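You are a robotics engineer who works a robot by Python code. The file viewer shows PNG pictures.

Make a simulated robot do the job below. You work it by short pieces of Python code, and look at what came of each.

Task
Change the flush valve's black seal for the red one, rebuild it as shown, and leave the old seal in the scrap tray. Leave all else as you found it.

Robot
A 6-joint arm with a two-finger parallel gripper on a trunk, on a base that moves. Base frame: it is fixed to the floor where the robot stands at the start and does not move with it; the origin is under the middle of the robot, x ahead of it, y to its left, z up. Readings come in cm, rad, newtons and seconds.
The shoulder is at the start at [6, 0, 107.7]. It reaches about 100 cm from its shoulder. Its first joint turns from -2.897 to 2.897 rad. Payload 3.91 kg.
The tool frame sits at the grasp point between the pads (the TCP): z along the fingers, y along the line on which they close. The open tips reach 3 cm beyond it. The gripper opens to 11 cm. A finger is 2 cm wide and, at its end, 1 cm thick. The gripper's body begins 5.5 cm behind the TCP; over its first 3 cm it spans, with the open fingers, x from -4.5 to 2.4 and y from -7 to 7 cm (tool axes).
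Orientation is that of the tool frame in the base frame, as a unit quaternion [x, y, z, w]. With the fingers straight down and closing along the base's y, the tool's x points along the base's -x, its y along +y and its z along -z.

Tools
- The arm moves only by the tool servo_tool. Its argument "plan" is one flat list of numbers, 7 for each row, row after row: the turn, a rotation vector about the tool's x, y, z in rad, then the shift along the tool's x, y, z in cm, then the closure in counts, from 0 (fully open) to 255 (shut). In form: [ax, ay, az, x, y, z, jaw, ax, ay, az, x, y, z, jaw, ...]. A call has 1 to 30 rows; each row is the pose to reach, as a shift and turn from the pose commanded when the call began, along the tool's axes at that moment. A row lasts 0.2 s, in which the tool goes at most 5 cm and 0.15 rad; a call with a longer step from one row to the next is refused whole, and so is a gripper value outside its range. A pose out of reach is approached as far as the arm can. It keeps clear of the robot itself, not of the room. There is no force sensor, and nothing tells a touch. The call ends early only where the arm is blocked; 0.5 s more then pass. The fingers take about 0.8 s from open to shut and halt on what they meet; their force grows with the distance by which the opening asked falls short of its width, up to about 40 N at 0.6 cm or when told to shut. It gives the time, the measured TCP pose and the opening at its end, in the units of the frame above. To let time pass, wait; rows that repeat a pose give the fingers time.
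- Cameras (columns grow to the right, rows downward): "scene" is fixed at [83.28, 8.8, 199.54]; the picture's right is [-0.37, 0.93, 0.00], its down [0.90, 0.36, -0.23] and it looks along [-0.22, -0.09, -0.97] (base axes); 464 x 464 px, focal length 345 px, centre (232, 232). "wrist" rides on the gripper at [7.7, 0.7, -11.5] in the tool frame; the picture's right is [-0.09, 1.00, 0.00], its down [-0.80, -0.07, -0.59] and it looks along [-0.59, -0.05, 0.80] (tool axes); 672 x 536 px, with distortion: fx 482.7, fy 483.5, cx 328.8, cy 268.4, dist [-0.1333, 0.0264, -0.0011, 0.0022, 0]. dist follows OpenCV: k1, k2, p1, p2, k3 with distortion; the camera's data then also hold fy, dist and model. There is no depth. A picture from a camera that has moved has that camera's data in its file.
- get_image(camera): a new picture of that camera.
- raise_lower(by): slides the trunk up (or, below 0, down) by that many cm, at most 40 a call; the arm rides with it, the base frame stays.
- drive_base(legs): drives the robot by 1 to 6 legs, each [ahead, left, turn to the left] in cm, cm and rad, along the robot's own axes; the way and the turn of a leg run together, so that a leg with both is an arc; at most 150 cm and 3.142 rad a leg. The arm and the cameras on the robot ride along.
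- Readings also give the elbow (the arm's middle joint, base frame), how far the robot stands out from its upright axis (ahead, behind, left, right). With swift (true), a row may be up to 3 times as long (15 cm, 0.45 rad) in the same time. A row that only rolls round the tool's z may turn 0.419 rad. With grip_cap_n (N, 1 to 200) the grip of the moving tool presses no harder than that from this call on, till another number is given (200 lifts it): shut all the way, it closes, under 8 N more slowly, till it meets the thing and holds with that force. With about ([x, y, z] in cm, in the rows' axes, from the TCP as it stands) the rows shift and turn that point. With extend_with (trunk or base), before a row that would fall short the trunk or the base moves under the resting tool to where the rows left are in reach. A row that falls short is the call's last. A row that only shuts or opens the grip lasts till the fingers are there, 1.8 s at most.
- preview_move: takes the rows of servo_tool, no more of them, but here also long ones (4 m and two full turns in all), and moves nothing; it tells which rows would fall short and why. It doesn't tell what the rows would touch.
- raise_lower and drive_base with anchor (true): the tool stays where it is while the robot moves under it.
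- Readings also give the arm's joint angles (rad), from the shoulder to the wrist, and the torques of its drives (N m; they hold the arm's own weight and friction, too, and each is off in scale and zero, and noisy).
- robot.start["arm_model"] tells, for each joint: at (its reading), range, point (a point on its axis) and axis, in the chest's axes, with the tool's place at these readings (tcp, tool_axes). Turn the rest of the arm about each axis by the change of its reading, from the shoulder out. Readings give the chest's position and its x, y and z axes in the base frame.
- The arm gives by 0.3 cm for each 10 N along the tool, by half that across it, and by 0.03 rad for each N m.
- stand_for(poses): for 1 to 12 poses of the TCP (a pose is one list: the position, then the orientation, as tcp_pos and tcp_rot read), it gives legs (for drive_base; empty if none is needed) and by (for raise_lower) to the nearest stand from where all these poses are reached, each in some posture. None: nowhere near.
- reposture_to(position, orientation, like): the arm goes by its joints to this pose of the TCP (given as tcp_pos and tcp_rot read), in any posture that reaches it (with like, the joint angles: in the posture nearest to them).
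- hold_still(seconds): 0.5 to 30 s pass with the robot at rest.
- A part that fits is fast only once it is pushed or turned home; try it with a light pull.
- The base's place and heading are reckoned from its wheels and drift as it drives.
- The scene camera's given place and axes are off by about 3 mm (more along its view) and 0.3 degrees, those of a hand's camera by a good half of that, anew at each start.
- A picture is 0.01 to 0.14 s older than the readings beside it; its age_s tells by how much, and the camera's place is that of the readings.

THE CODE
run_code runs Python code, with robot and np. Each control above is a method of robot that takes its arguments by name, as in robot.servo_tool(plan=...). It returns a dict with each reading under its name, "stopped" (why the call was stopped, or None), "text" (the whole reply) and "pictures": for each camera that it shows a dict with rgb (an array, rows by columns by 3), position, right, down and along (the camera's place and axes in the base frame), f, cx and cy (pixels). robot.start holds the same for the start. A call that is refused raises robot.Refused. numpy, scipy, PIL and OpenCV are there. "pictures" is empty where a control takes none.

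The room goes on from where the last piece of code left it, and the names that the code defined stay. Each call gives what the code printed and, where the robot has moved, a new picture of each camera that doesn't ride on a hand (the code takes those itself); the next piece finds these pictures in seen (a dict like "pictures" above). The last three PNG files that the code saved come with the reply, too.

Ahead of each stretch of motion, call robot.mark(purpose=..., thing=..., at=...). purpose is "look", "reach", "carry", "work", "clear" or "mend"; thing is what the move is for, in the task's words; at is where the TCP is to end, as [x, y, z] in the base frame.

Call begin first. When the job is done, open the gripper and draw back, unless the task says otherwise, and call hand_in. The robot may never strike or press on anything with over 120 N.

Request:
begin()

```text
The code runs in /workdir/runs/start0.
time: 0.0
tcp_pos: [28.6, 38.79, 116.73]
tcp_rot: [0.0, 1.0, -0.001, -0.001]
width: 10.99
joint angles: [-1.189, 0.354, 0.0, 1.431, 0.0, 1.356, 1.189]
joint torques: [-0.84, -16.16, -0.59, -8.33, -0.89, -0.07, -0.14]
elbow: [9.73, 9.57, 149.69]
trunk travel left (down, up): [-49.2, 4.8]
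robot x, y, heading: [-0.21, -0.16, -0.001]
stands out: [33.2, 28.0, 46.0, 28.0]
chest position: [0.09, 0.11, 107.76]
chest axes: [[1.0, 0.0, -0.0001], [0.0, 1.0, -0.0012], [0.0001, 0.0012, 1.0]]
at 0 s; pictures: scene
```

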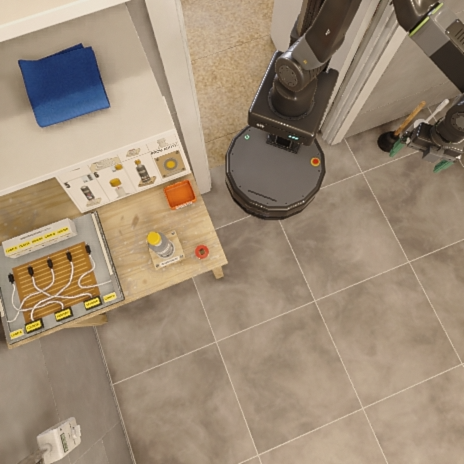

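```python
import json, os
from PIL import Image
print(os.getcwd(), os.listdir('.'))
for k,v in robot.start.items():
    if k=='pictures':
        for c,p in v.items():
            print(c,{kk:vv for kk,vv in p.items() if kk!='rgb'})
    else: print(k,':',v)
sc=robot.start['pictures']['scene']
im=Image.fromarray(sc['rgb'])
im.crop((30,110,260,340)).resize((1150,1150),Image.LANCZOS).save('s0.png')
w=robot.get_image(camera='wrist')
print(w['text'])
print({k:v for k,v in w['pictures']['wrist'].items() if k!='rgb'})
Image.fromarray(w['pictures']['wrist']['rgb']).save('w0.png')
```

```text
/workdir/runs/start0 ['now.json', '.link', '.new', '.mark', '.shown', 'printed.txt', 'pics']
stopped : None
text : time: 0.0
tcp_pos: [28.6, 38.79, 116.73]
tcp_rot: [0.0, 1.0, -0.001, -0.001]
width: 10.99
joint angles: [-1.189, 0.354, 0.0, 1.431, 0.0, 1.356, 1.189]
joint torques: [-0.84, -16.16, -0.59, -8.33, -0.89, -0.07, -0.14]
elbow: [9.73, 9.57, 149.69]
trunk travel left (down, up): [-49.2, 4.8]
robot x, y, heading: [-0.21, -0.16, -0.001]
stands out: [33.2, 28.0, 46.0, 28.0]
chest position: [0.09, 0.11, 107.76]
chest axes: [[1.0, 0.0, -0.0001], [0.0, 1.0, -0.0012], [0.0001, 0.0012, 1.0]]
time : 0.0
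tcp_pos : [28.6, 38.79, 116.73]
tcp_rot : [0.0, 1.0, -0.001, -0.001]
width : 10.99
joint angles : [-1.189, 0.354, 0.0, 1.431, 0.0, 1.356, 1.189]
joint torques : [-0.84, -16.16, -0.59, -8.33, -0.89, -0.07, -0.14]
elbow : [9.73, 9.57, 149.69]
trunk travel left (down, up) : [-49.2, 4.8]
robot x, y, heading : [-0.21, -0.16, -0.001]
stands out : [33.2, 28.0, 46.0, 28.0]
chest position : [0.09, 0.11, 107.76]
chest axes : [[1.0, 0.0, -0.0001], [0.0, 1.0, -0.0012], [0.0001, 0.0012, 1.0]]
scene {'position': array([ 83.28,   8.8 , 199.54]), 'right': array([-0.3742,  0.9274,  0.    ]), 'down': array([ 0.9019,  0.3639, -0.2329]), 'along': array([-0.2159, -0.0871, -0.9725]), 'f': 344.9, 'cx': 232.0, 'cy': 232.0, 'age_s': 0.074}
wrist {'position': array([ 20.72,  39.53, 128.07]), 'right': array([ 0.0858,  0.9963, -0.0014]), 'down': array([ 0.8014, -0.0682,  0.5943]), 'along': array([ 0.592 , -0.0522, -0.8044]), 'f': 482.7, 'cx': 328.8, 'cy': 268.4, 'fy': 483.5, 'dist': array([-0.1333,  0.0264, -0.0011,  0.0022,  0.    ]), 'model': 'radial', 'age_s': 0.041}
arm_model : {'at': [-1.18839, 0.3536, 0.0, 1.43117, 0.0, 1.35699, 1.18839], 'range': [[-2.86234, 2.86234], [-1.46608, 2.05949], [0.0, 0.0], [0.03491, 2.6529], [-2.86234, 2.86234], [-2.00713, 2.00713], [-3.00197, 3.00197]], 'point': [[6.0, -0.1, -17.99], [5.99, -0.12, 0.01], [7.66, 4.01, 12.12], [9.8, 9.29, 42.09], [13.6, 18.76, 34.77], [28.57, 38.53, 29.6], [28.57, 38.54, 22.6]], 'axis': [[0.0001, 0.0012, -1.0], [-0.9278, 0.3732, 0.0004], [0.0, 0.0, 0.0], [-0.9278, 0.3732, 0.0004], [0.3647, 0.9069, -0.2112], [-0.9278, 0.3732, 0.0003], [0.0001, 0.0011, -1.0]], 'slides': [False, False, False, False, False, False, False], 'tcp': [28.57, 38.55, 9.1], 'tool_axes': [[-1.0, 0.0, -0.0001], [0.0, 1.0, 0.0011], [0.0001, 0.0011, -1.0]]}
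taken
{'position': array([ 20.72,  39.53, 128.07]), 'right': array([ 0.0858,  0.9963, -0.0014]), 'down': array([ 0.8014, -0.0682,  0.5943]), 'along': array([ 0.592 , -0.0522, -0.8044]), 'f': 482.7, 'cx': 328.8, 'cy': 268.4, 'fy': 483.5, 'dist': array([-0.1333,  0.0264, -0.0011,  0.0022,  0.    ]), 'model': 'radial', 'age_s': 0.041}
at 0 s; pictures: s0.png, w0.png
```

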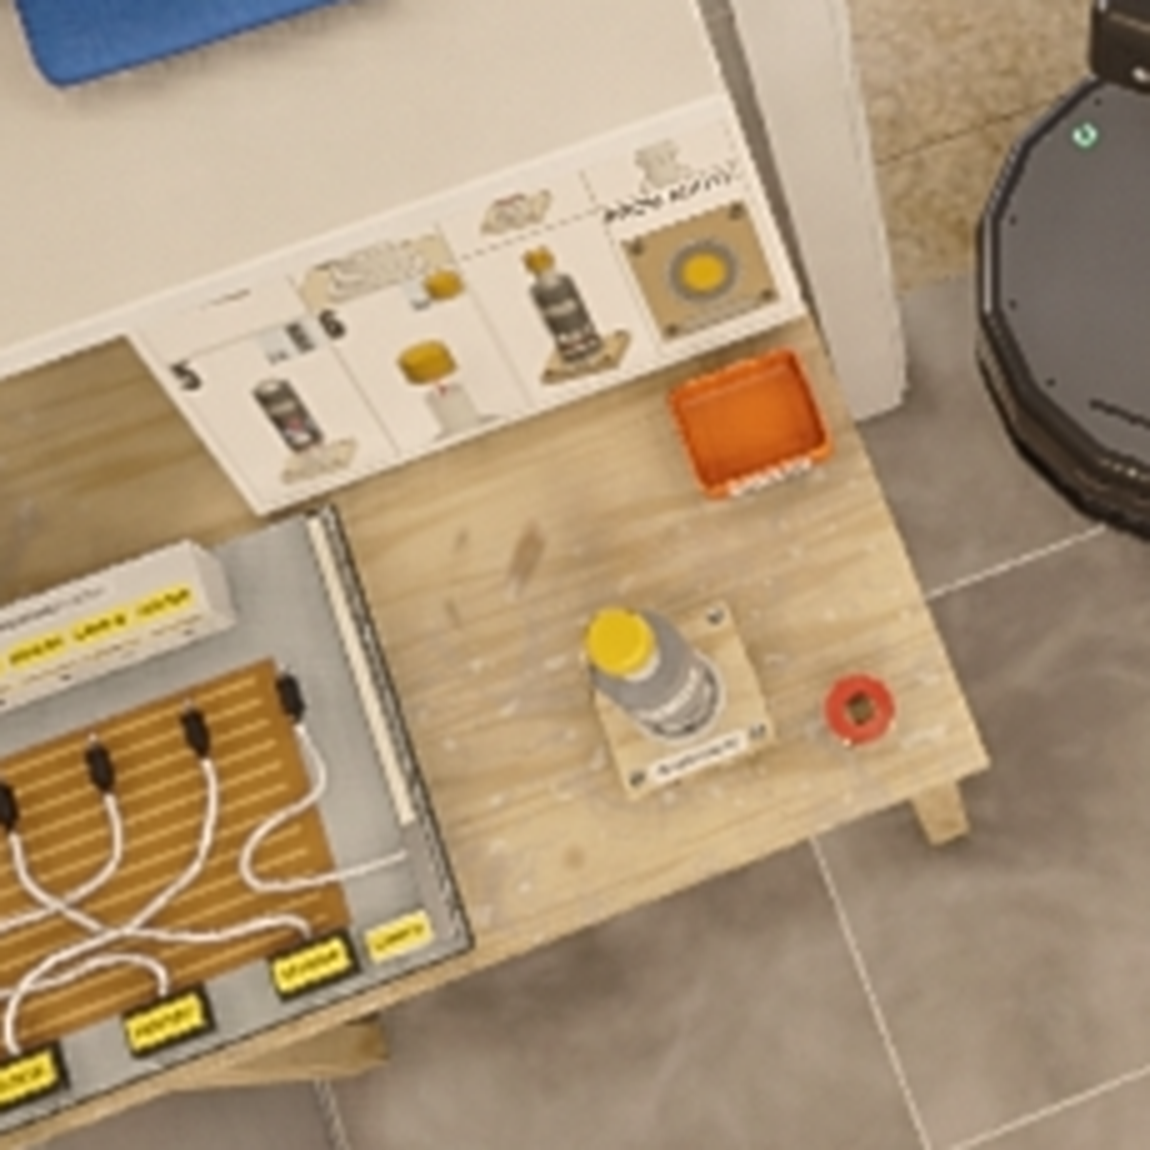

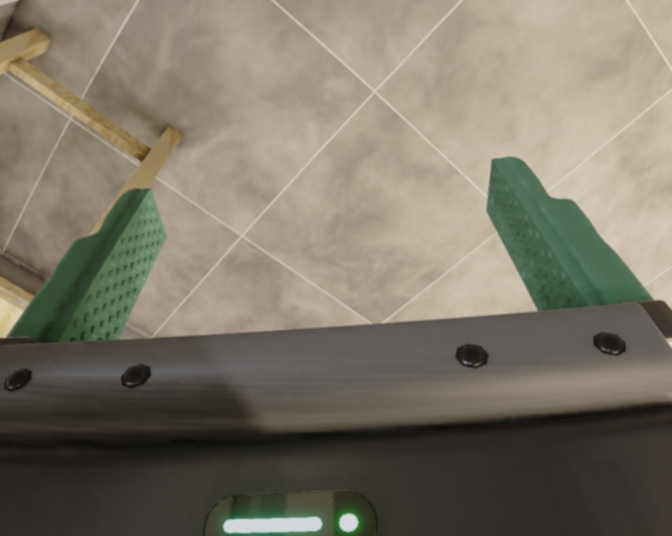

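```python
import cv2
from scipy.spatial.transform import Rotation as Rot, Slerp
np.set_printoptions(precision=3,suppress=True,linewidth=150)
def ray(p,u,v):
    if 'dist' in p:
        K=np.array([[p['f'],0,p['cx']],[0,p['fy'],p['cy']],[0,0,1]])
        x,y=cv2.undistortPointsIter(np.array([[[u,v]]],float),K,np.array(p['dist'],float),None,None,(3,100,1e-9))[0,0]
    else:
        x,y=(u-p['cx'])/p['f'],(v-p['cy'])/p['f']
    d=np.array(p['along'])+x*np.array(p['right'])+y*np.array(p['down'])
    return np.array(p['position']),d/np.linalg.norm(d)
def onz(p,u,v,z):
    o,d=ray(p,u,v); return o+d*(z-o[2])/d[2]
def proj(p,X):
    X=np.atleast_2d(np.array(X,float))-np.array(p['position'])
    c=np.stack([X@p['right'],X@p['down'],X@p['along']],1)
    if 'dist' in p:
        K=np.array([[p['f'],0,p['cx']],[0,p['fy'],p['cy']],[0,0,1]])
        return cv2.projectPoints(c,np.zeros(3),np.zeros(3),K,np.array(p['dist'],float))[0][:,0]
    return np.stack([p['cx']+p['f']*c[:,0]/c[:,2],p['cy']+p['f']*c[:,1]/c[:,2]],1)
def tri(*obs):
    A=np.zeros((3,3));b=np.zeros(3);rs=[]
    for p,u,v in obs:
        o,d=ray(p,u,v);M=np.eye(3)-np.outer(d,d);A+=M;b+=M@o;rs.append((o,M))
    X=np.linalg.solve(A,b)
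    return X,[round(float(np.linalg.norm(M@(X-o))),2) for o,M in rs]
def crop(p,box,s,name,grid=True):
    from PIL import ImageDraw
    x0,y0,x1,y1=box
    im=Image.fromarray(p['rgb'] if isinstance(p,dict) else p).crop(box).resize((int((x1-x0)*s),int((y1-y0)*s)),Image.BICUBIC)
    if grid:
        d=ImageDraw.Draw(im); st=10 if (x1-x0)<=200 else (20 if (x1-x0)<=400 else 50)
        for x in range((x0//st+1)*st,x1,st):
            X=(x-x0+.5)*s; d.line([(X,0),(X,8)],fill=(0,255,255)); d.text((X+2,8),str(x),fill=(0,255,255))
        for y in range((y0//st+1)*st,y1,st):
            Y=(y-y0+.5)*s; d.line([(0,Y),(8,Y)],fill=(0,255,255)); d.text((10,Y-5),str(y),fill=(0,255,255))
    im.save(name); return im
W0=w['pictures']['wrist']; S0=sc
crop(S0,(45,120,205,225),7,'a.png')
crop(S0,(135,215,235,290),11,'b.png')
crop(S0,(0,0,464,464),2.4,'c.png')
print('leg wrist',onz(W0,174,130,0),onz(W0,42,36,0))
print('leg scene',onz(S0,219,277,0),onz(S0,104,322,0))
for z in (60,70,75,80):
    print(z,[onz(S0,u,v,z) for u,v in [(228,263),(8,347),(192,174),(166,248),(202,252),(180,195)]])
```

```text
leg wrist [63.709 -7.668  0.   ] [ 34.247 -36.655   0.   ]
leg scene [66.543 -6.038  0.   ] [113.854 -56.148   0.   ]
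60 [array([64.95 , -0.351, 60.   ]), array([126.843, -66.684,  60.   ]), array([ 34.814, -29.451,  60.   ]), array([ 68.741, -26.349,  60.   ]), array([ 64.733, -11.956,  60.   ]), array([ 45.544, -30.368,  60.   ])]
70 [array([66.264,  0.305, 70.   ]), array([123.721, -61.274,  70.   ]), array([ 38.288, -26.71 ,  70.   ]), array([ 69.783, -23.83 ,  70.   ]), array([ 66.063, -10.469,  70.   ]), array([ 48.249, -27.561,  70.   ])]
75 [array([66.921,  0.633, 75.   ]), array([122.16 , -58.569,  75.   ]), array([ 40.024, -25.34 ,  75.   ]), array([ 70.304, -22.571,  75.   ]), array([66.727, -9.725, 75.   ]), array([ 49.601, -26.158,  75.   ])]
80 [array([67.577,  0.961, 80.   ]), array([120.599, -55.865,  80.   ]), array([ 41.761, -23.969,  80.   ]), array([ 70.825, -21.311,  80.   ]), array([67.392, -8.981, 80.   ]), array([ 50.953, -24.754,  80.   ])]
at 0 s; pictures: a.png, b.png, c.png
```

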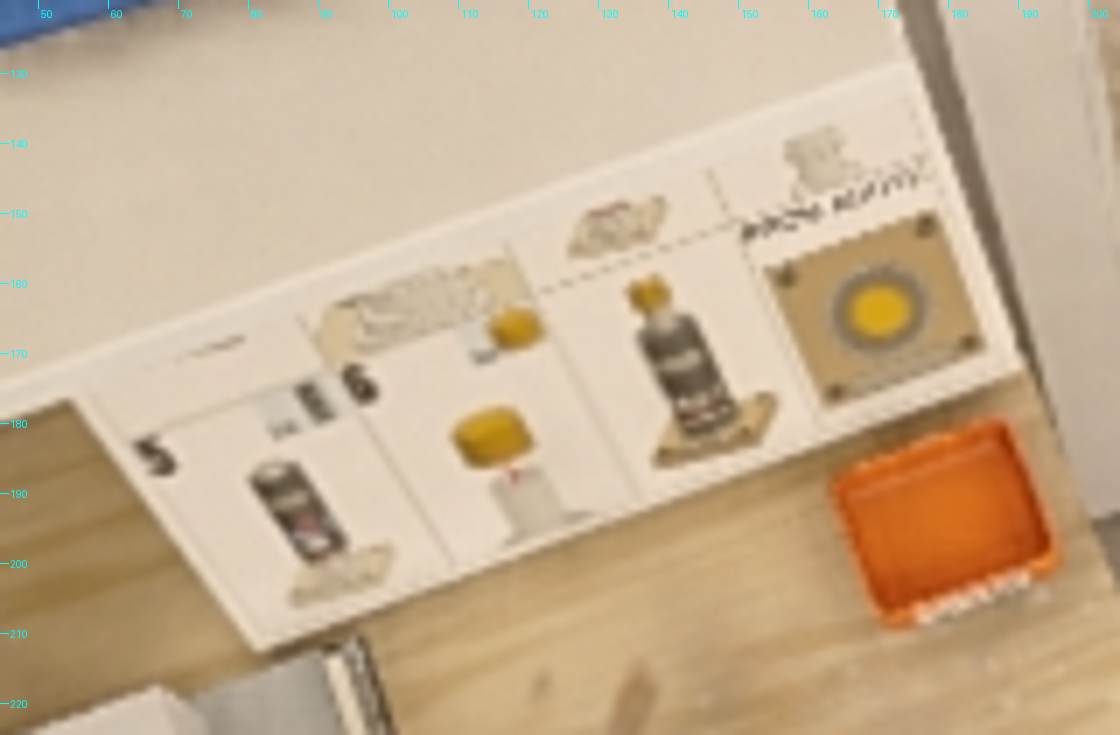

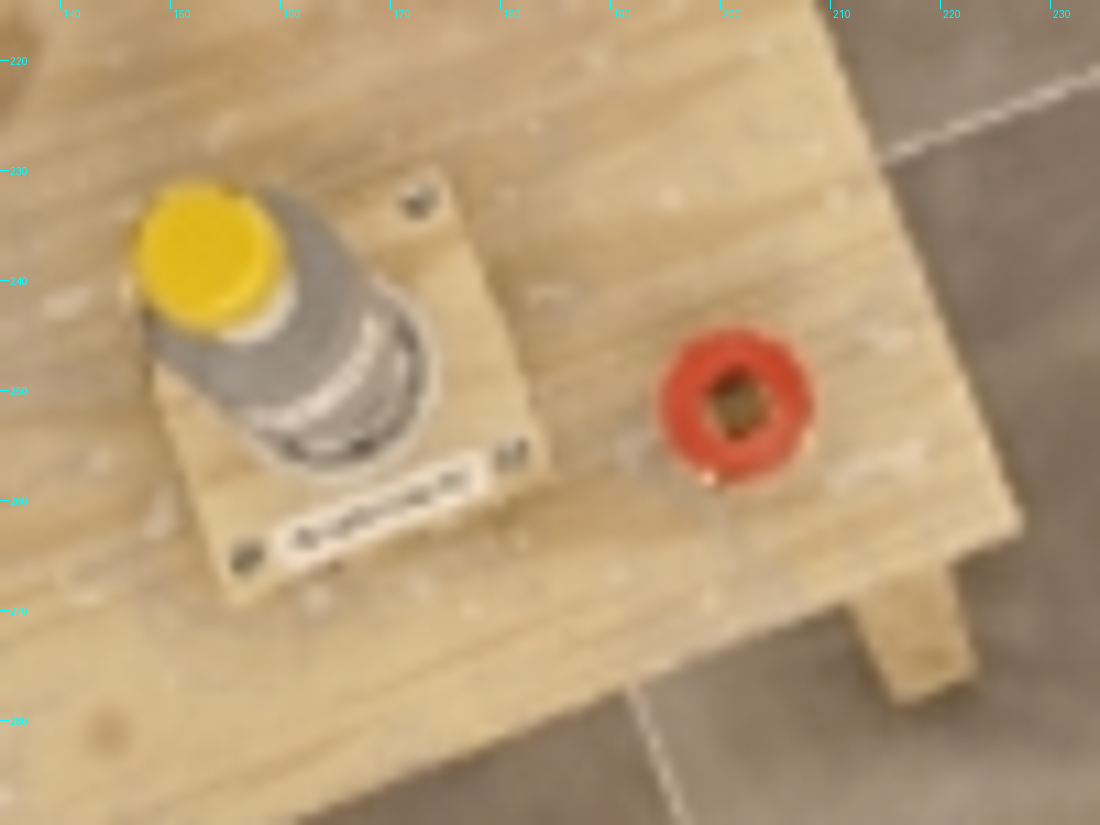

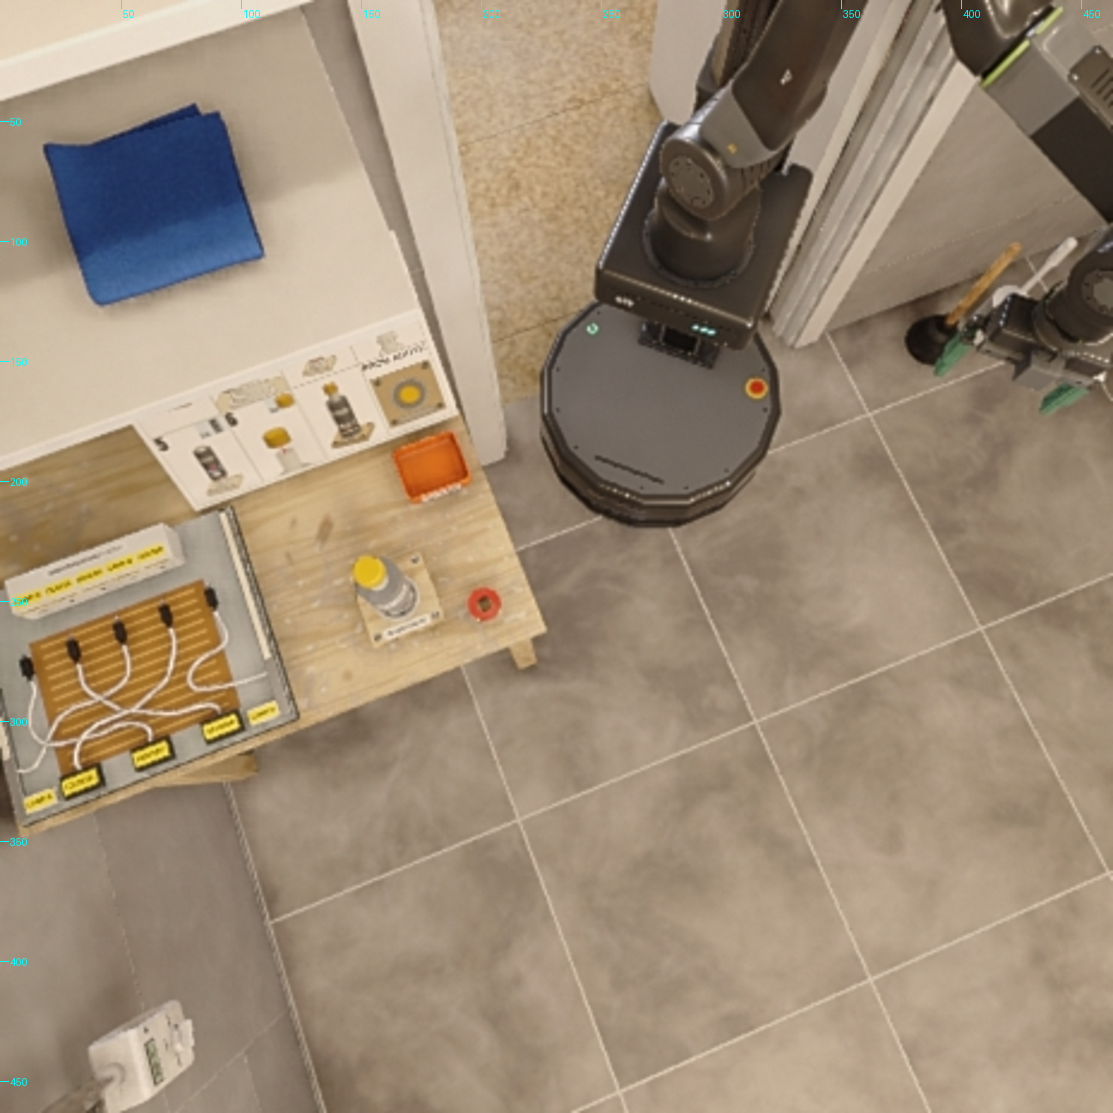

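```python
a=onz(S0,227.5,262.5,75);b=onz(S0,8,347,75)
t=(b-a)/np.linalg.norm(b-a); n=np.array([-t[1],t[0],0]); print('t',t,'n',n,np.degrees(np.arctan2(n[1],n[0])))
def room(X): X=np.array(X); return np.array([X@n,X@t,X[2]])
def base(N,T,Z): return N*n+T*t+np.array([0,0,Z])
print('legs',room(onz(S0,223,275,0)),room(onz(S0,216,278.5,0)),room(onz(S0,107,322,0)),room(onz(S0,104,313,0)))
print('legs wrist',room(onz(W0,170,126,0)),room(onz(W0,183,135,0)),room(onz(W0,36,27,0)),room(onz(W0,50,40,0)))
for z in (60,70,75,80,85,90):
    c=onz(S0,227.5,262.5,z)
    print(z,room(c),room(onz(S0,8,347,z)),proj(W0,c), 'valve',room(onz(S0,166,249,z+1.5)))
crop(W0,(0,0,220,360),3,'a.png')
crop(S0,(0,280,140,400),8,'b.png')
```

```text
t [ 0.684 -0.729  0.   ] n [0.729 0.684 0.   ] 43.184368301182225
legs [44.146 47.379  0.   ] [44.568 51.858  0.   ] [ 45.2   117.291   0.   ] [ 39.865 117.477   0.   ]
legs wrist [39.713 48.937  0.   ] [43.959 48.764  0.   ] [-2.428 49.112  0.   ] [ 2.107 49.713  0.   ]
60 [46.854 44.821 60.   ] [ 46.854 135.428  60.   ] [[124.391 254.901]] valve [32.856 66.219 61.5  ]
70 [48.279 45.233 70.   ] [ 48.279 129.347  70.   ] [[110.435 296.748]] valve [35.311 65.086 71.5  ]
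75 [48.992 45.439 75.   ] [ 48.992 126.306  75.   ] [[102.687 320.631]] valve [36.538 64.519 76.5  ]
80 [49.705 45.645 80.   ] [ 49.705 123.266  80.   ] [[ 94.38 346.8 ]] valve [37.766 63.953 81.5  ]
85 [50.418 45.852 85.   ] [ 50.418 120.226  85.   ] [[ 85.482 375.52 ]] valve [38.994 63.386 86.5  ]
90 [51.13  46.058 90.   ] [ 51.13  117.185  90.   ] [[ 75.967 407.08 ]] valve [40.221 62.819 91.5  ]
at 0 s; pictures: a.png, b.png
```

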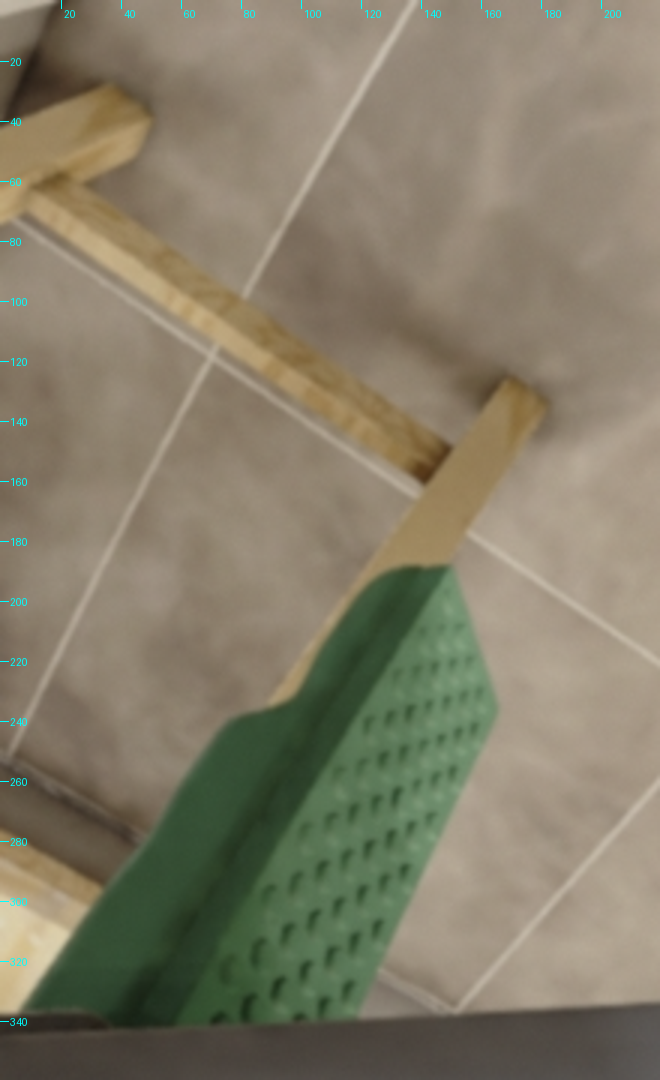

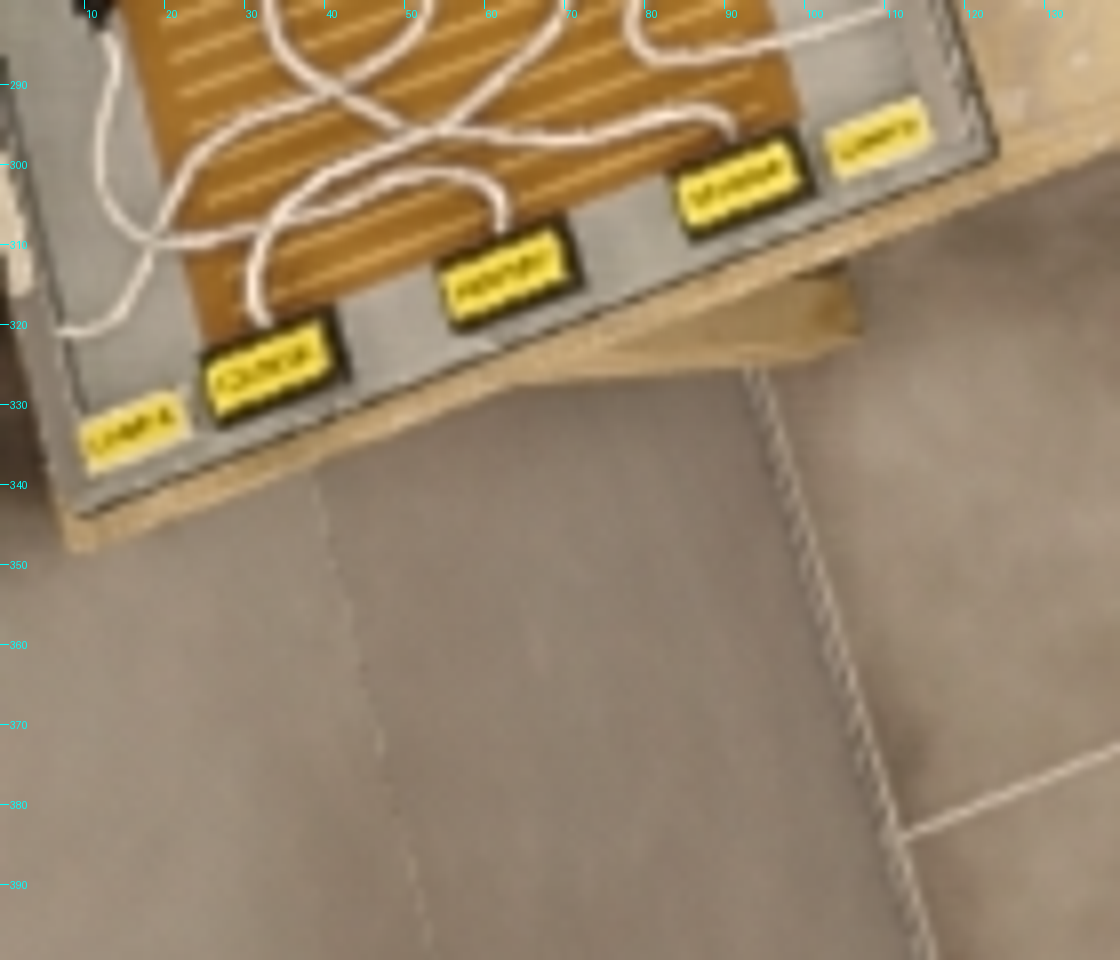

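```python
from PIL import ImageDraw
R0=Rot.from_quat(robot.start['tcp_rot']); P0=np.array(robot.start['tcp_pos'])
CAMP=R0.inv().apply(W0['position']-P0); CAMA={k:R0.inv().apply(W0[k]) for k in ('right','down','along')}
print(CAMP,CAMA)
def camat(P,R):
    c={k:W0[k] for k in ('f','fy','cx','cy','dist')}; c['position']=P+R.apply(CAMP)
    for k in CAMA: c[k]=R.apply(CAMA[k])
    return c
def ori(yaw,tilt=0):
    # yaw: heading (deg) of tool +x (camera side); tilt: fingers lean away from the camera side
    a=np.radians(yaw); x=np.array([np.cos(a),np.sin(a),0]); z=np.array([0,0,-1.]); y=np.cross(z,x)
    return Rot.from_matrix(np.stack([x,y,z],1))*Rot.from_rotvec([0,-np.radians(tilt),0])
class ST: pass
st=ST(); st.P=P0.copy(); st.R=R0; st.jaw=0; st.last=robot.start
def jawfor(wd): return float(np.clip(255*(1-wd/11.0),0,255))
def path(wps,v=4.0,wv=0.125,blend=True,ease=True):
    # wps: list of (P,R,jaw[,v]); returns absolute rows along a smoothed path
    Ps=[st.P];Rs=[st.R];Js=[st.jaw];T=[0]
    for wp in wps:
        P,R,J=wp[:3]; vv=wp[3] if len(wp)>3 else v
        P=np.array(P,float); R=Rs[-1] if R is None else R; J=Js[-1] if J is None else J
        d=max(np.linalg.norm(P-Ps[-1])/vv,(Rs[-1].inv()*R).magnitude()/wv,1e-3)
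        Ps.append(P);Rs.append(R);Js.append(J);T.append(T[-1]+d)
    T=np.array(T);L=T[-1]; ra=min(2.0,L) if ease else 0
    N=int(np.ceil(L+ra)); tt=np.arange(1,N+1)*(L+ra)/N
    if ease: s=np.where(tt<ra,tt**2/(2*ra),np.where(tt>L,L-(L+ra-tt)**2/(2*ra),tt-ra/2))
    else: s=tt
    s=np.clip(s,0,L); s[-1]=L
    sl=Slerp(T,Rot.concatenate(Rs)); Ps=np.array(Ps)
    return [(np.array([np.interp(x,T,Ps[:,i]) for i in range(3)]),sl(x),float(np.interp(x,T,Js))) for x in s]
def flat(rows):
    pl=[]
    for P,R,J in rows: pl+=list((st.R.inv()*R).as_rotvec())+list(st.R.inv().apply(P-st.P))+[int(round(J))]
    return [float(x) for x in pl]
def show(r):
    print('t',r['time'],'tcp',r['tcp_pos'],'room',room(r['tcp_pos']),'w',r['width'],'stopped',r['stopped'],'| err',np.array(r['tcp_pos'])-st.P,np.degrees((Rot.from_quat(r['tcp_rot'])*st.R.inv()).as_rotvec()))
    print('  q',r['joint angles'],'tq',r['joint torques'])
def run(rows,**kw):
    while rows:
        part,rows=rows[:30],rows[30:]
        r=robot.servo_tool(plan=flat(part),**kw)
        st.P,st.R,st.jaw=part[-1]; st.last=r
        if r['stopped']:
            print('STOPPED',r['text']); st.P=np.array(r['tcp_pos']); st.R=Rot.from_quat(r['tcp_rot']); break
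    show(r); return r
def prev(rows): 
    r=robot.preview_move(plan=flat(rows[:30] if len(rows)<=30 else rows[len(rows)%2-1::2][-30:])); print(len(rows),'rows:',r['text'])
PICS={}
def snap(name,cam='wrist'):
    p=robot.get_image(camera=cam)['pictures'][cam]; PICS[name]=p; Image.fromarray(p['rgb']).save(name+'.png'); return p
YN=43.2
cb=[onz(S0,80,212,77),onz(S0,191,173,77)]; print([room(c) for c in cb])
pts=[cb[0],cb[1],cb[0]-12*n+[0,0,22],cb[1]-12*n+[0,0,22],base(37,64.3,78),base(37,64.3,99),onz(S0,202,252,77),onz(S0,180,195,77)]
for nm,(P,R) in {'A':(base(40,62,113),ori(YN,25)),'B':(base(38,64,113),ori(YN,32))}.items():
    c=camat(P,R); print(nm,room(c['position']),proj(c,pts).round())
    prev(path([(P,R,0)]))
```

```text
[  7.903   0.717 -11.326] {'right': array([-0.086,  0.996, -0.001]), 'down': array([-0.8  , -0.069, -0.596]), 'along': array([-0.594, -0.051,  0.803])}
[array([11.921, 89.705, 77.   ]), array([12.202, 46.16 , 77.   ])]
A [ 51.949  62.714 119.925] [[ 570.   93.]
 [ 203.  119.]
 [ 587.  306.]
 [ 216.  330.]
 [ 345. -130.]
 [ 369.   36.]
 [ 176. -197.]
 [ 247.   66.]]
22 rows: every row is in reach
B [ 50.704  64.714 118.417] [[ 563.   31.]
 [ 172.   60.]
 [ 573.  256.]
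 [ 192.  282.]
 [ 311. -228.]
 [ 322.  -33.]
 [ 105. -326.]
 [ 214.    2.]]
22 rows: would fall short: row 22 (row 22: joint 5 at its end (1 is at the shoulder); short by 0.4 cm and 0.017 rad; no clear posture reaches the last pose from here; it does with the base 10.0 cm ahead and 0.0 to the left; it does with the tool turned by [0.017, -0.244, 0.105] rad about the base axes; with extend_with the robot looks for a place from which the rows are in reach)
at 0 s; pictures: scene
```

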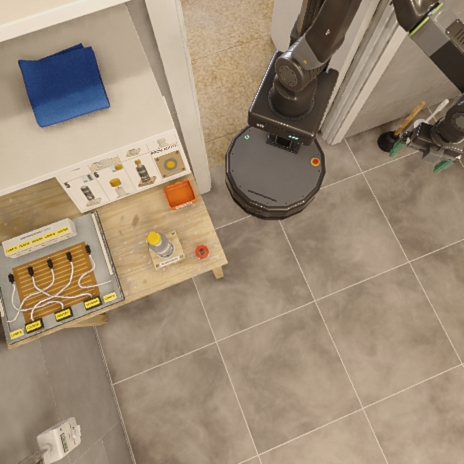

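```python
for nm,(P,R) in {'A':(base(44,59,113),ori(54,27)),'B':(base(44,57,113),ori(57,30)),'C':(base(46,58,112),ori(55,27))}.items():
    c=camat(P,R); print(nm,room(c['position']),proj(c,pts).round().tolist())
    prev(path([(P,R,0)]))
```

```text
A [ 56.101  57.418 119.504] [[521.0, 134.0], [181.0, 114.0], [517.0, 323.0], [178.0, 322.0], [367.0, -84.0], [397.0, 98.0], [220.0, -178.0], [235.0, 71.0]]
20 rows: every row is in reach
B [ 56.316  54.71  118.857] [[518.0, 121.0], [180.0, 90.0], [507.0, 307.0], [174.0, 302.0], [386.0, -103.0], [423.0, 89.0], [242.0, -210.0], [238.0, 49.0]]
20 rows: every row is in reach
C [ 58.072  56.207 118.504] [[517.0, 152.0], [186.0, 131.0], [511.0, 337.0], [181.0, 335.0], [374.0, -52.0], [405.0, 137.0], [233.0, -143.0], [240.0, 91.0]]
20 rows: every row is in reach
at 0 s; pictures: scene
```

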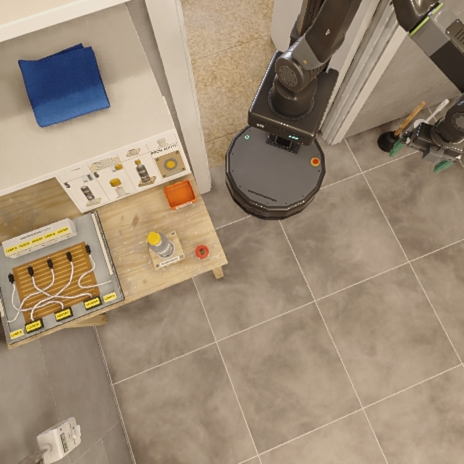

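```python
P=base(44,57.5,113);R=ori(54,30)
rows=path([(P,R,0)]); prev(rows)
robot.mark(purpose='look',thing='instruction card of the flush valve',at=P.tolist())
r=run(rows)
p=snap('w1')
im=Image.fromarray(p['rgb']).rotate(180).resize((1344,1072),Image.LANCZOS); im.save('w1r.png')
```

```text
20 rows: every row is in reach
t 5.2 tcp [71.52, -12.04, 113.16] room [ 43.91   57.724 113.16 ] w 10.99 stopped None | err [ 0.087 -0.225  0.16 ] [-0.015 -0.062  0.101]
  q [-0.03, 1.058, 0.0, 0.508, -0.428, 1.881, 2.159] tq [-1.0, -32.68, -0.81, -8.66, -1.24, 0.3, -0.12]
at 5 s; pictures: scene, w1.png, w1r.png
```

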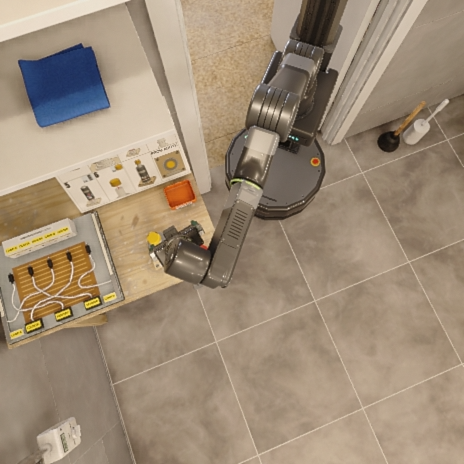

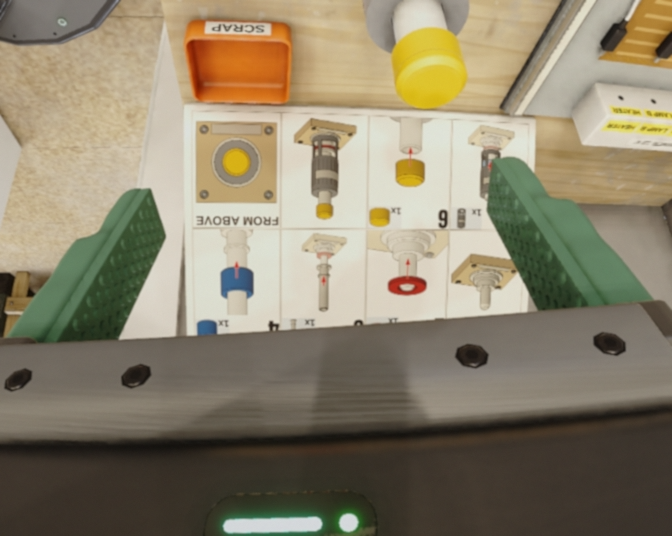

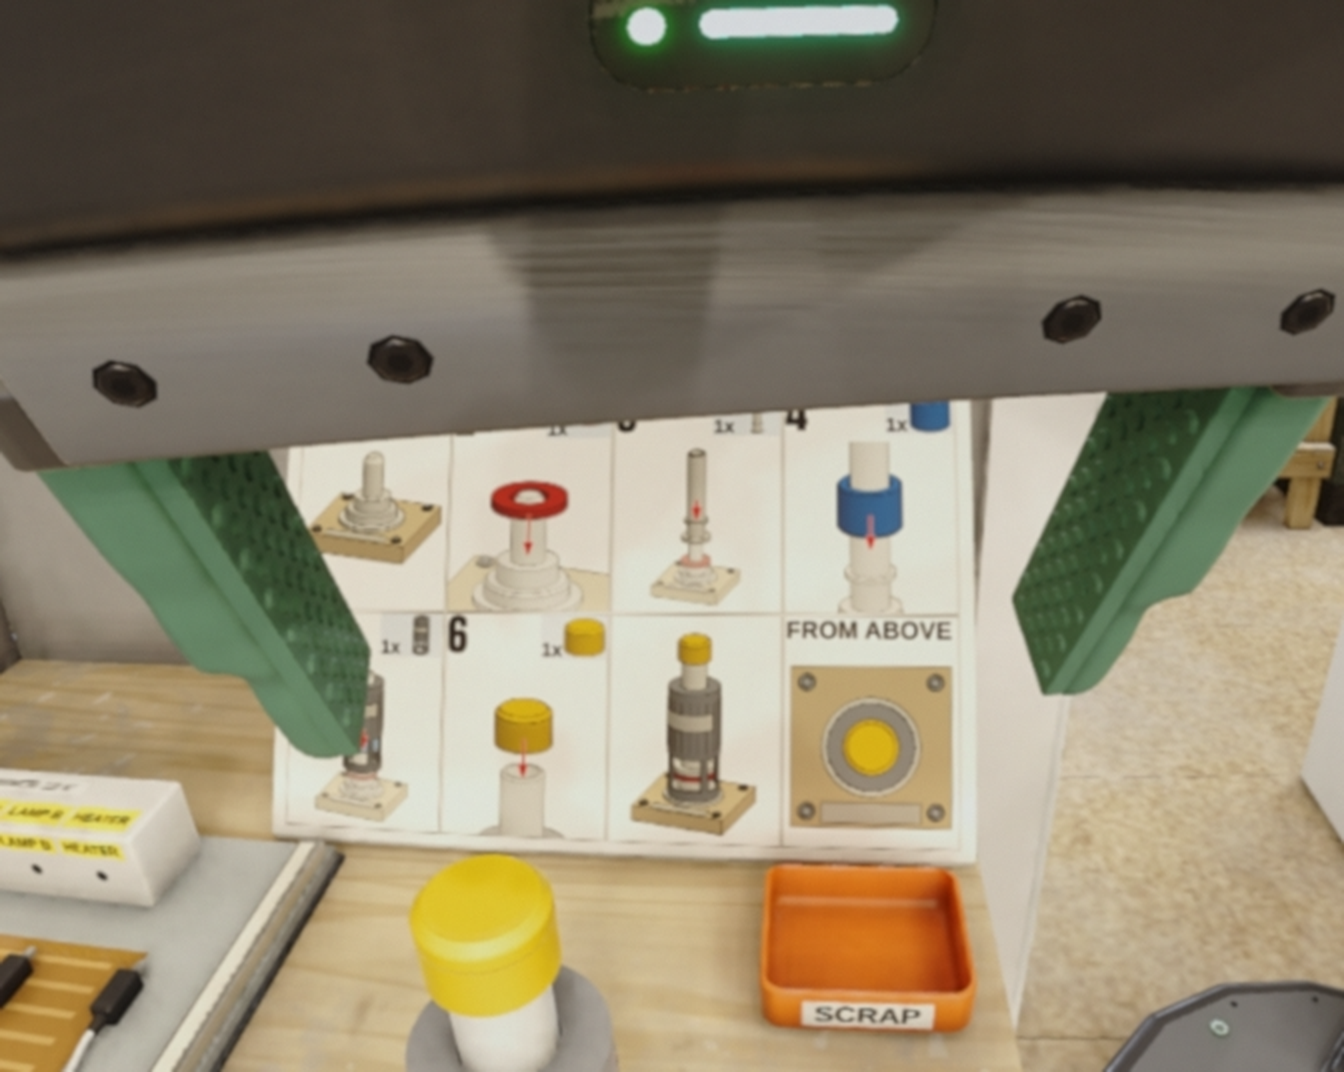

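```python
W1=PICS['w1']; S1=seen['scene']
im=Image.fromarray(W1['rgb']).crop((180,100,545,340)).rotate(180).resize((1460,960),Image.LANCZOS); im.save('a.png')
crop(W1,(170,0,500,130),4,'b.png')
crop(S1,(100,0,260,200),5,'c.png')
print('card BR',[ (room(x),e) for x,e in [tri((W1,184,104),(S0,191,172.5))]])
X,e=tri((W1,535,116),(S0,81,212.5)); print('card BL',room(X),e)
X,e=tri((W1,431,80),(S0,152,237.3)); print('cap top',X,room(X),e)
for z in (75,77,79): print('back edge',room(onz(W1,600,205,z)),room(onz(W1,660,205,z)))
```

```text
card BR [(array([13.119, 46.082, 79.399]), [0.1, 0.1])]
card BL [13.115 89.065 78.635] [0.22, 0.22]
cap top [ 71.479 -21.73   99.145] [37.248 64.761 99.145] [0.06, 0.06]
back edge [-12.738 117.828  75.   ] [-11.754 131.081  75.   ]
back edge [ -9.612 115.023  77.   ] [ -8.673 127.675  77.   ]
back edge [ -6.487 112.219  79.   ] [ -5.593 124.27   79.   ]
at 5 s; pictures: a.png, b.png, c.png
```

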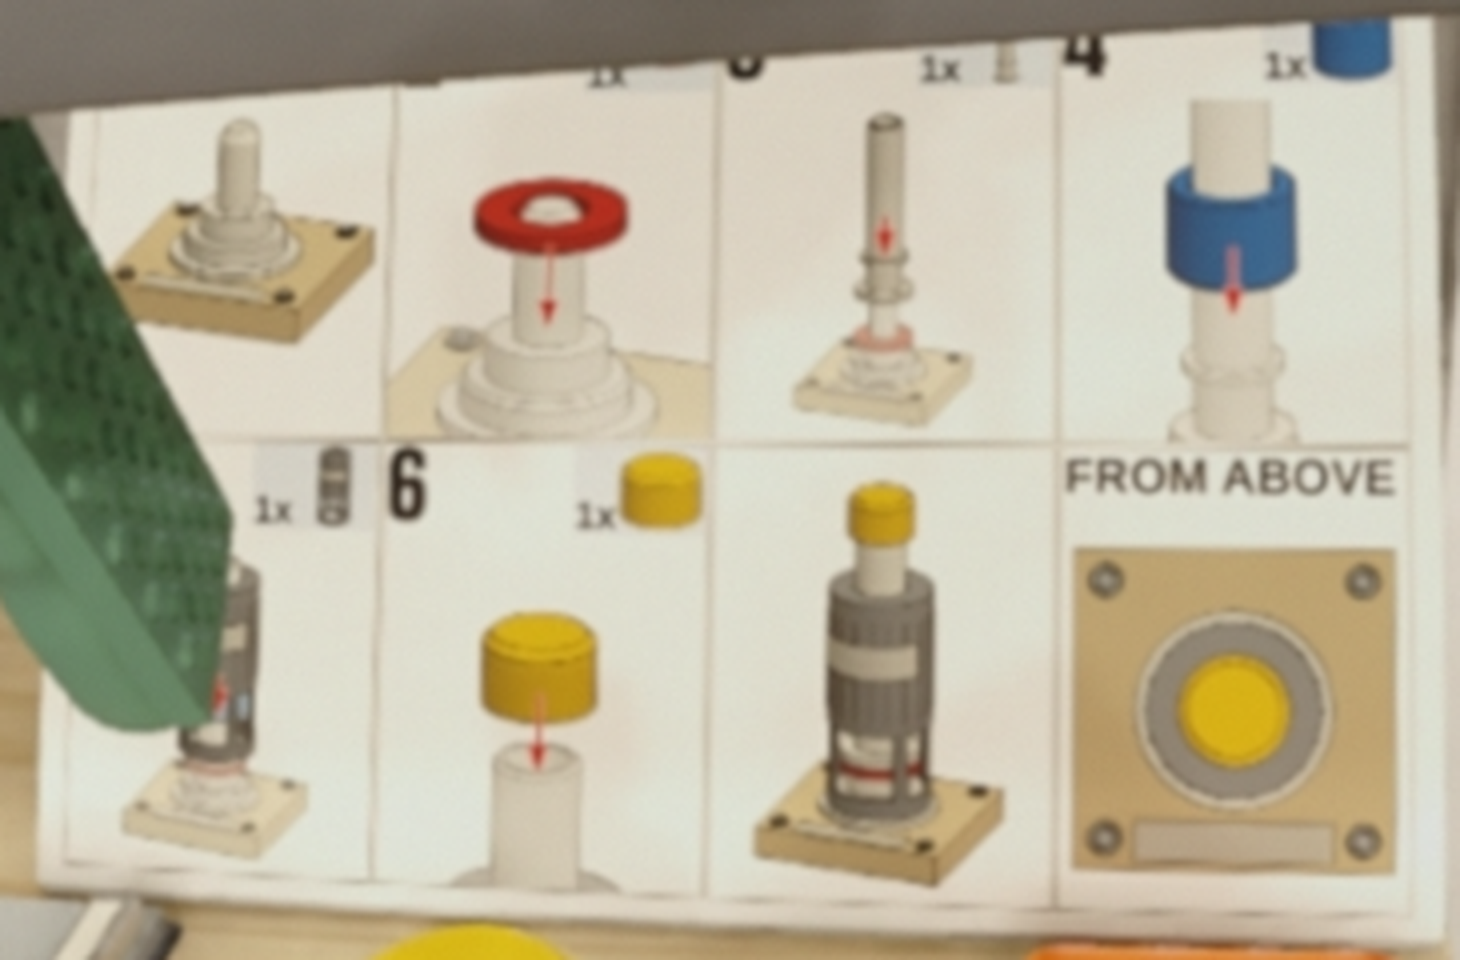

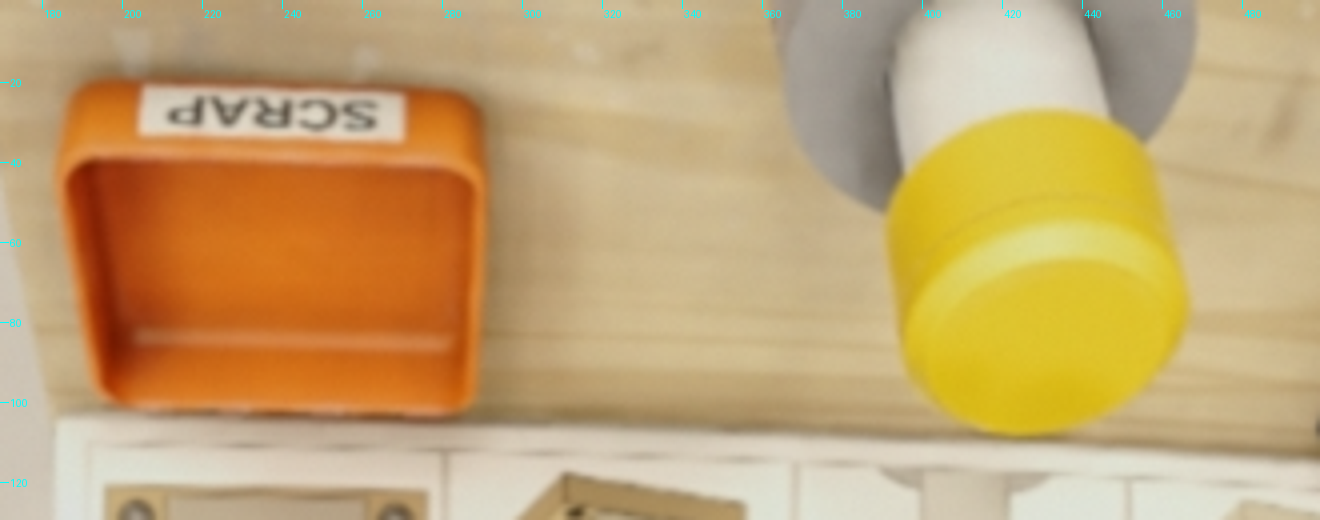

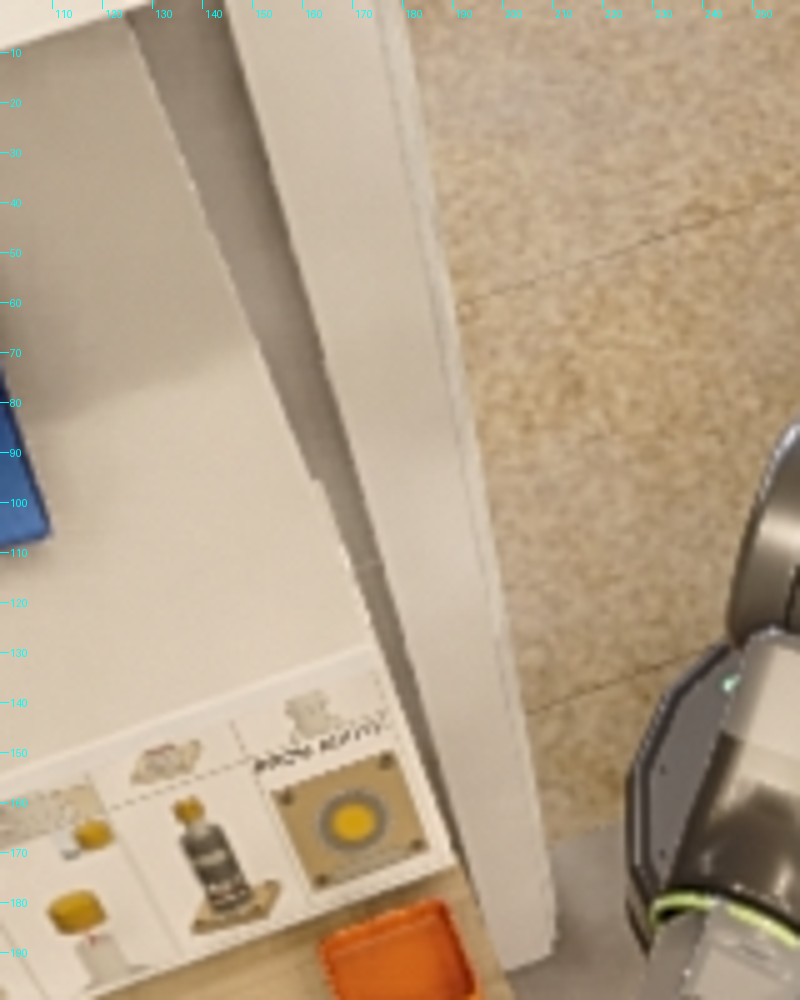

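```python
goal=base(68,14,0); print(goal)
robot.mark(purpose='reach',thing='flush valve',at=st.P.tolist())
r=robot.drive_base(legs=[[float(goal[0]),float(goal[1]),0.0]],anchor=True)
print(r['text']); st.last=r
p=snap('w2')
```

```text
[59.163 36.328  0.   ]
time: 19.6
tcp_pos: [72.89, -11.36, 113.11]
tcp_rot: [0.858, 0.446, -0.227, 0.119]
width: 10.99
joint angles: [1.148, 0.367, 0.0, 1.71, -0.593, 0.878, 1.393]
joint torques: [-0.63, -15.43, -0.47, -7.29, -1.14, -0.25, -0.1]
elbow: [70.42, 27.42, 149.49]
trunk travel left (down, up): [-49.2, 4.8]
robot x, y, heading: [59.96, 37.29, 0.014]
stands out: [28.3, 28.0, 28.0, 54.2]
chest position: [59.97, 36.82, 107.74]
chest axes: [[0.9999, 0.0161, 0.0001], [-0.0161, 0.9999, 0.0012], [-0.0001, -0.0012, 1.0]]
at 20 s; pictures: scene, w2.png
```

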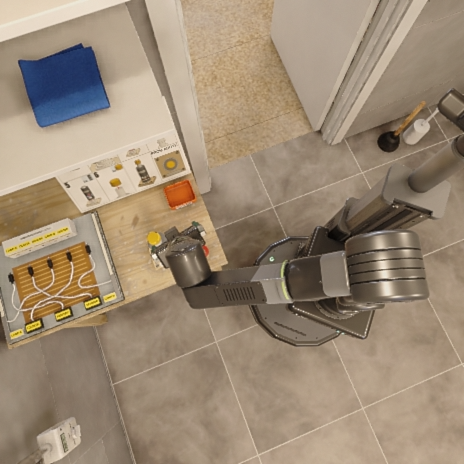

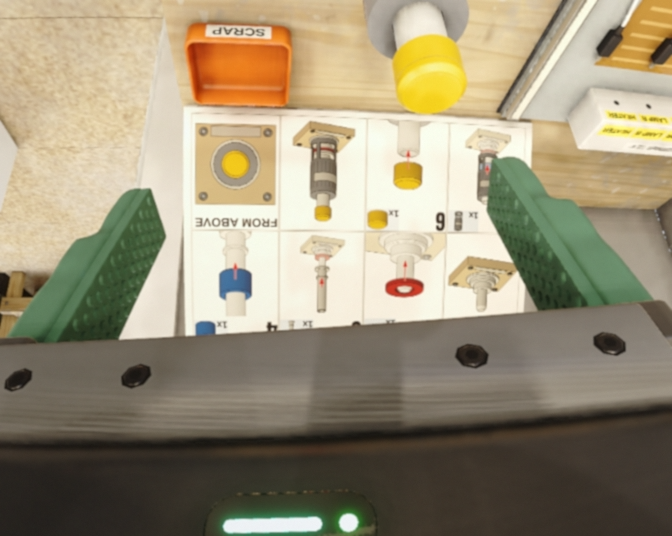

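```python
W2=PICS['w2']; st.P=np.array(r['tcp_pos']); st.R=Rot.from_quat(r['tcp_rot'])
for nm,Wp,rr in (('w2',W2,r),):
    Rm=Rot.from_quat(rr['tcp_rot']); print(Rm.inv().apply(Wp['position']-np.array(rr['tcp_pos'])),[Rm.inv().apply(Wp[k]) for k in CAMA])
print(W1['position'],W2['position'])
CAMP=np.array([7.7,0.7,-11.5])
c=camat(np.zeros(3),Rot.identity())
print(proj(c,[[1,-5.5,3],[-1,-5.5,3],[1,5.5,3],[-1,5.5,3],[0,0,0],[0,0,3]]))
crop(W2,(100,170,200,270),8,'a.png'); crop(W2,(460,140,560,240),8,'b.png'); crop(W2,(340,0,500,130),7,'c.png')
print(json.load(open('now.json')) if os.path.getsize('now.json')<3000 else 'big')
```

```text
[  7.664   0.598 -11.31 ] [array([-0.087,  0.996, -0.001]), array([-0.8  , -0.07 , -0.596]), array([-0.594, -0.051,  0.803])]
[ 79.28  -2.34 119.12] [ 80.41  -1.66 119.14]
[[162.592 183.796]
 [177.856 233.683]
 [493.292 157.165]
 [487.325 210.543]
 [327.215 246.014]
 [327.407 196.345]]
{'scene': 'pics/016_scene'}
at 20 s; pictures: a.png, b.png, c.png
```

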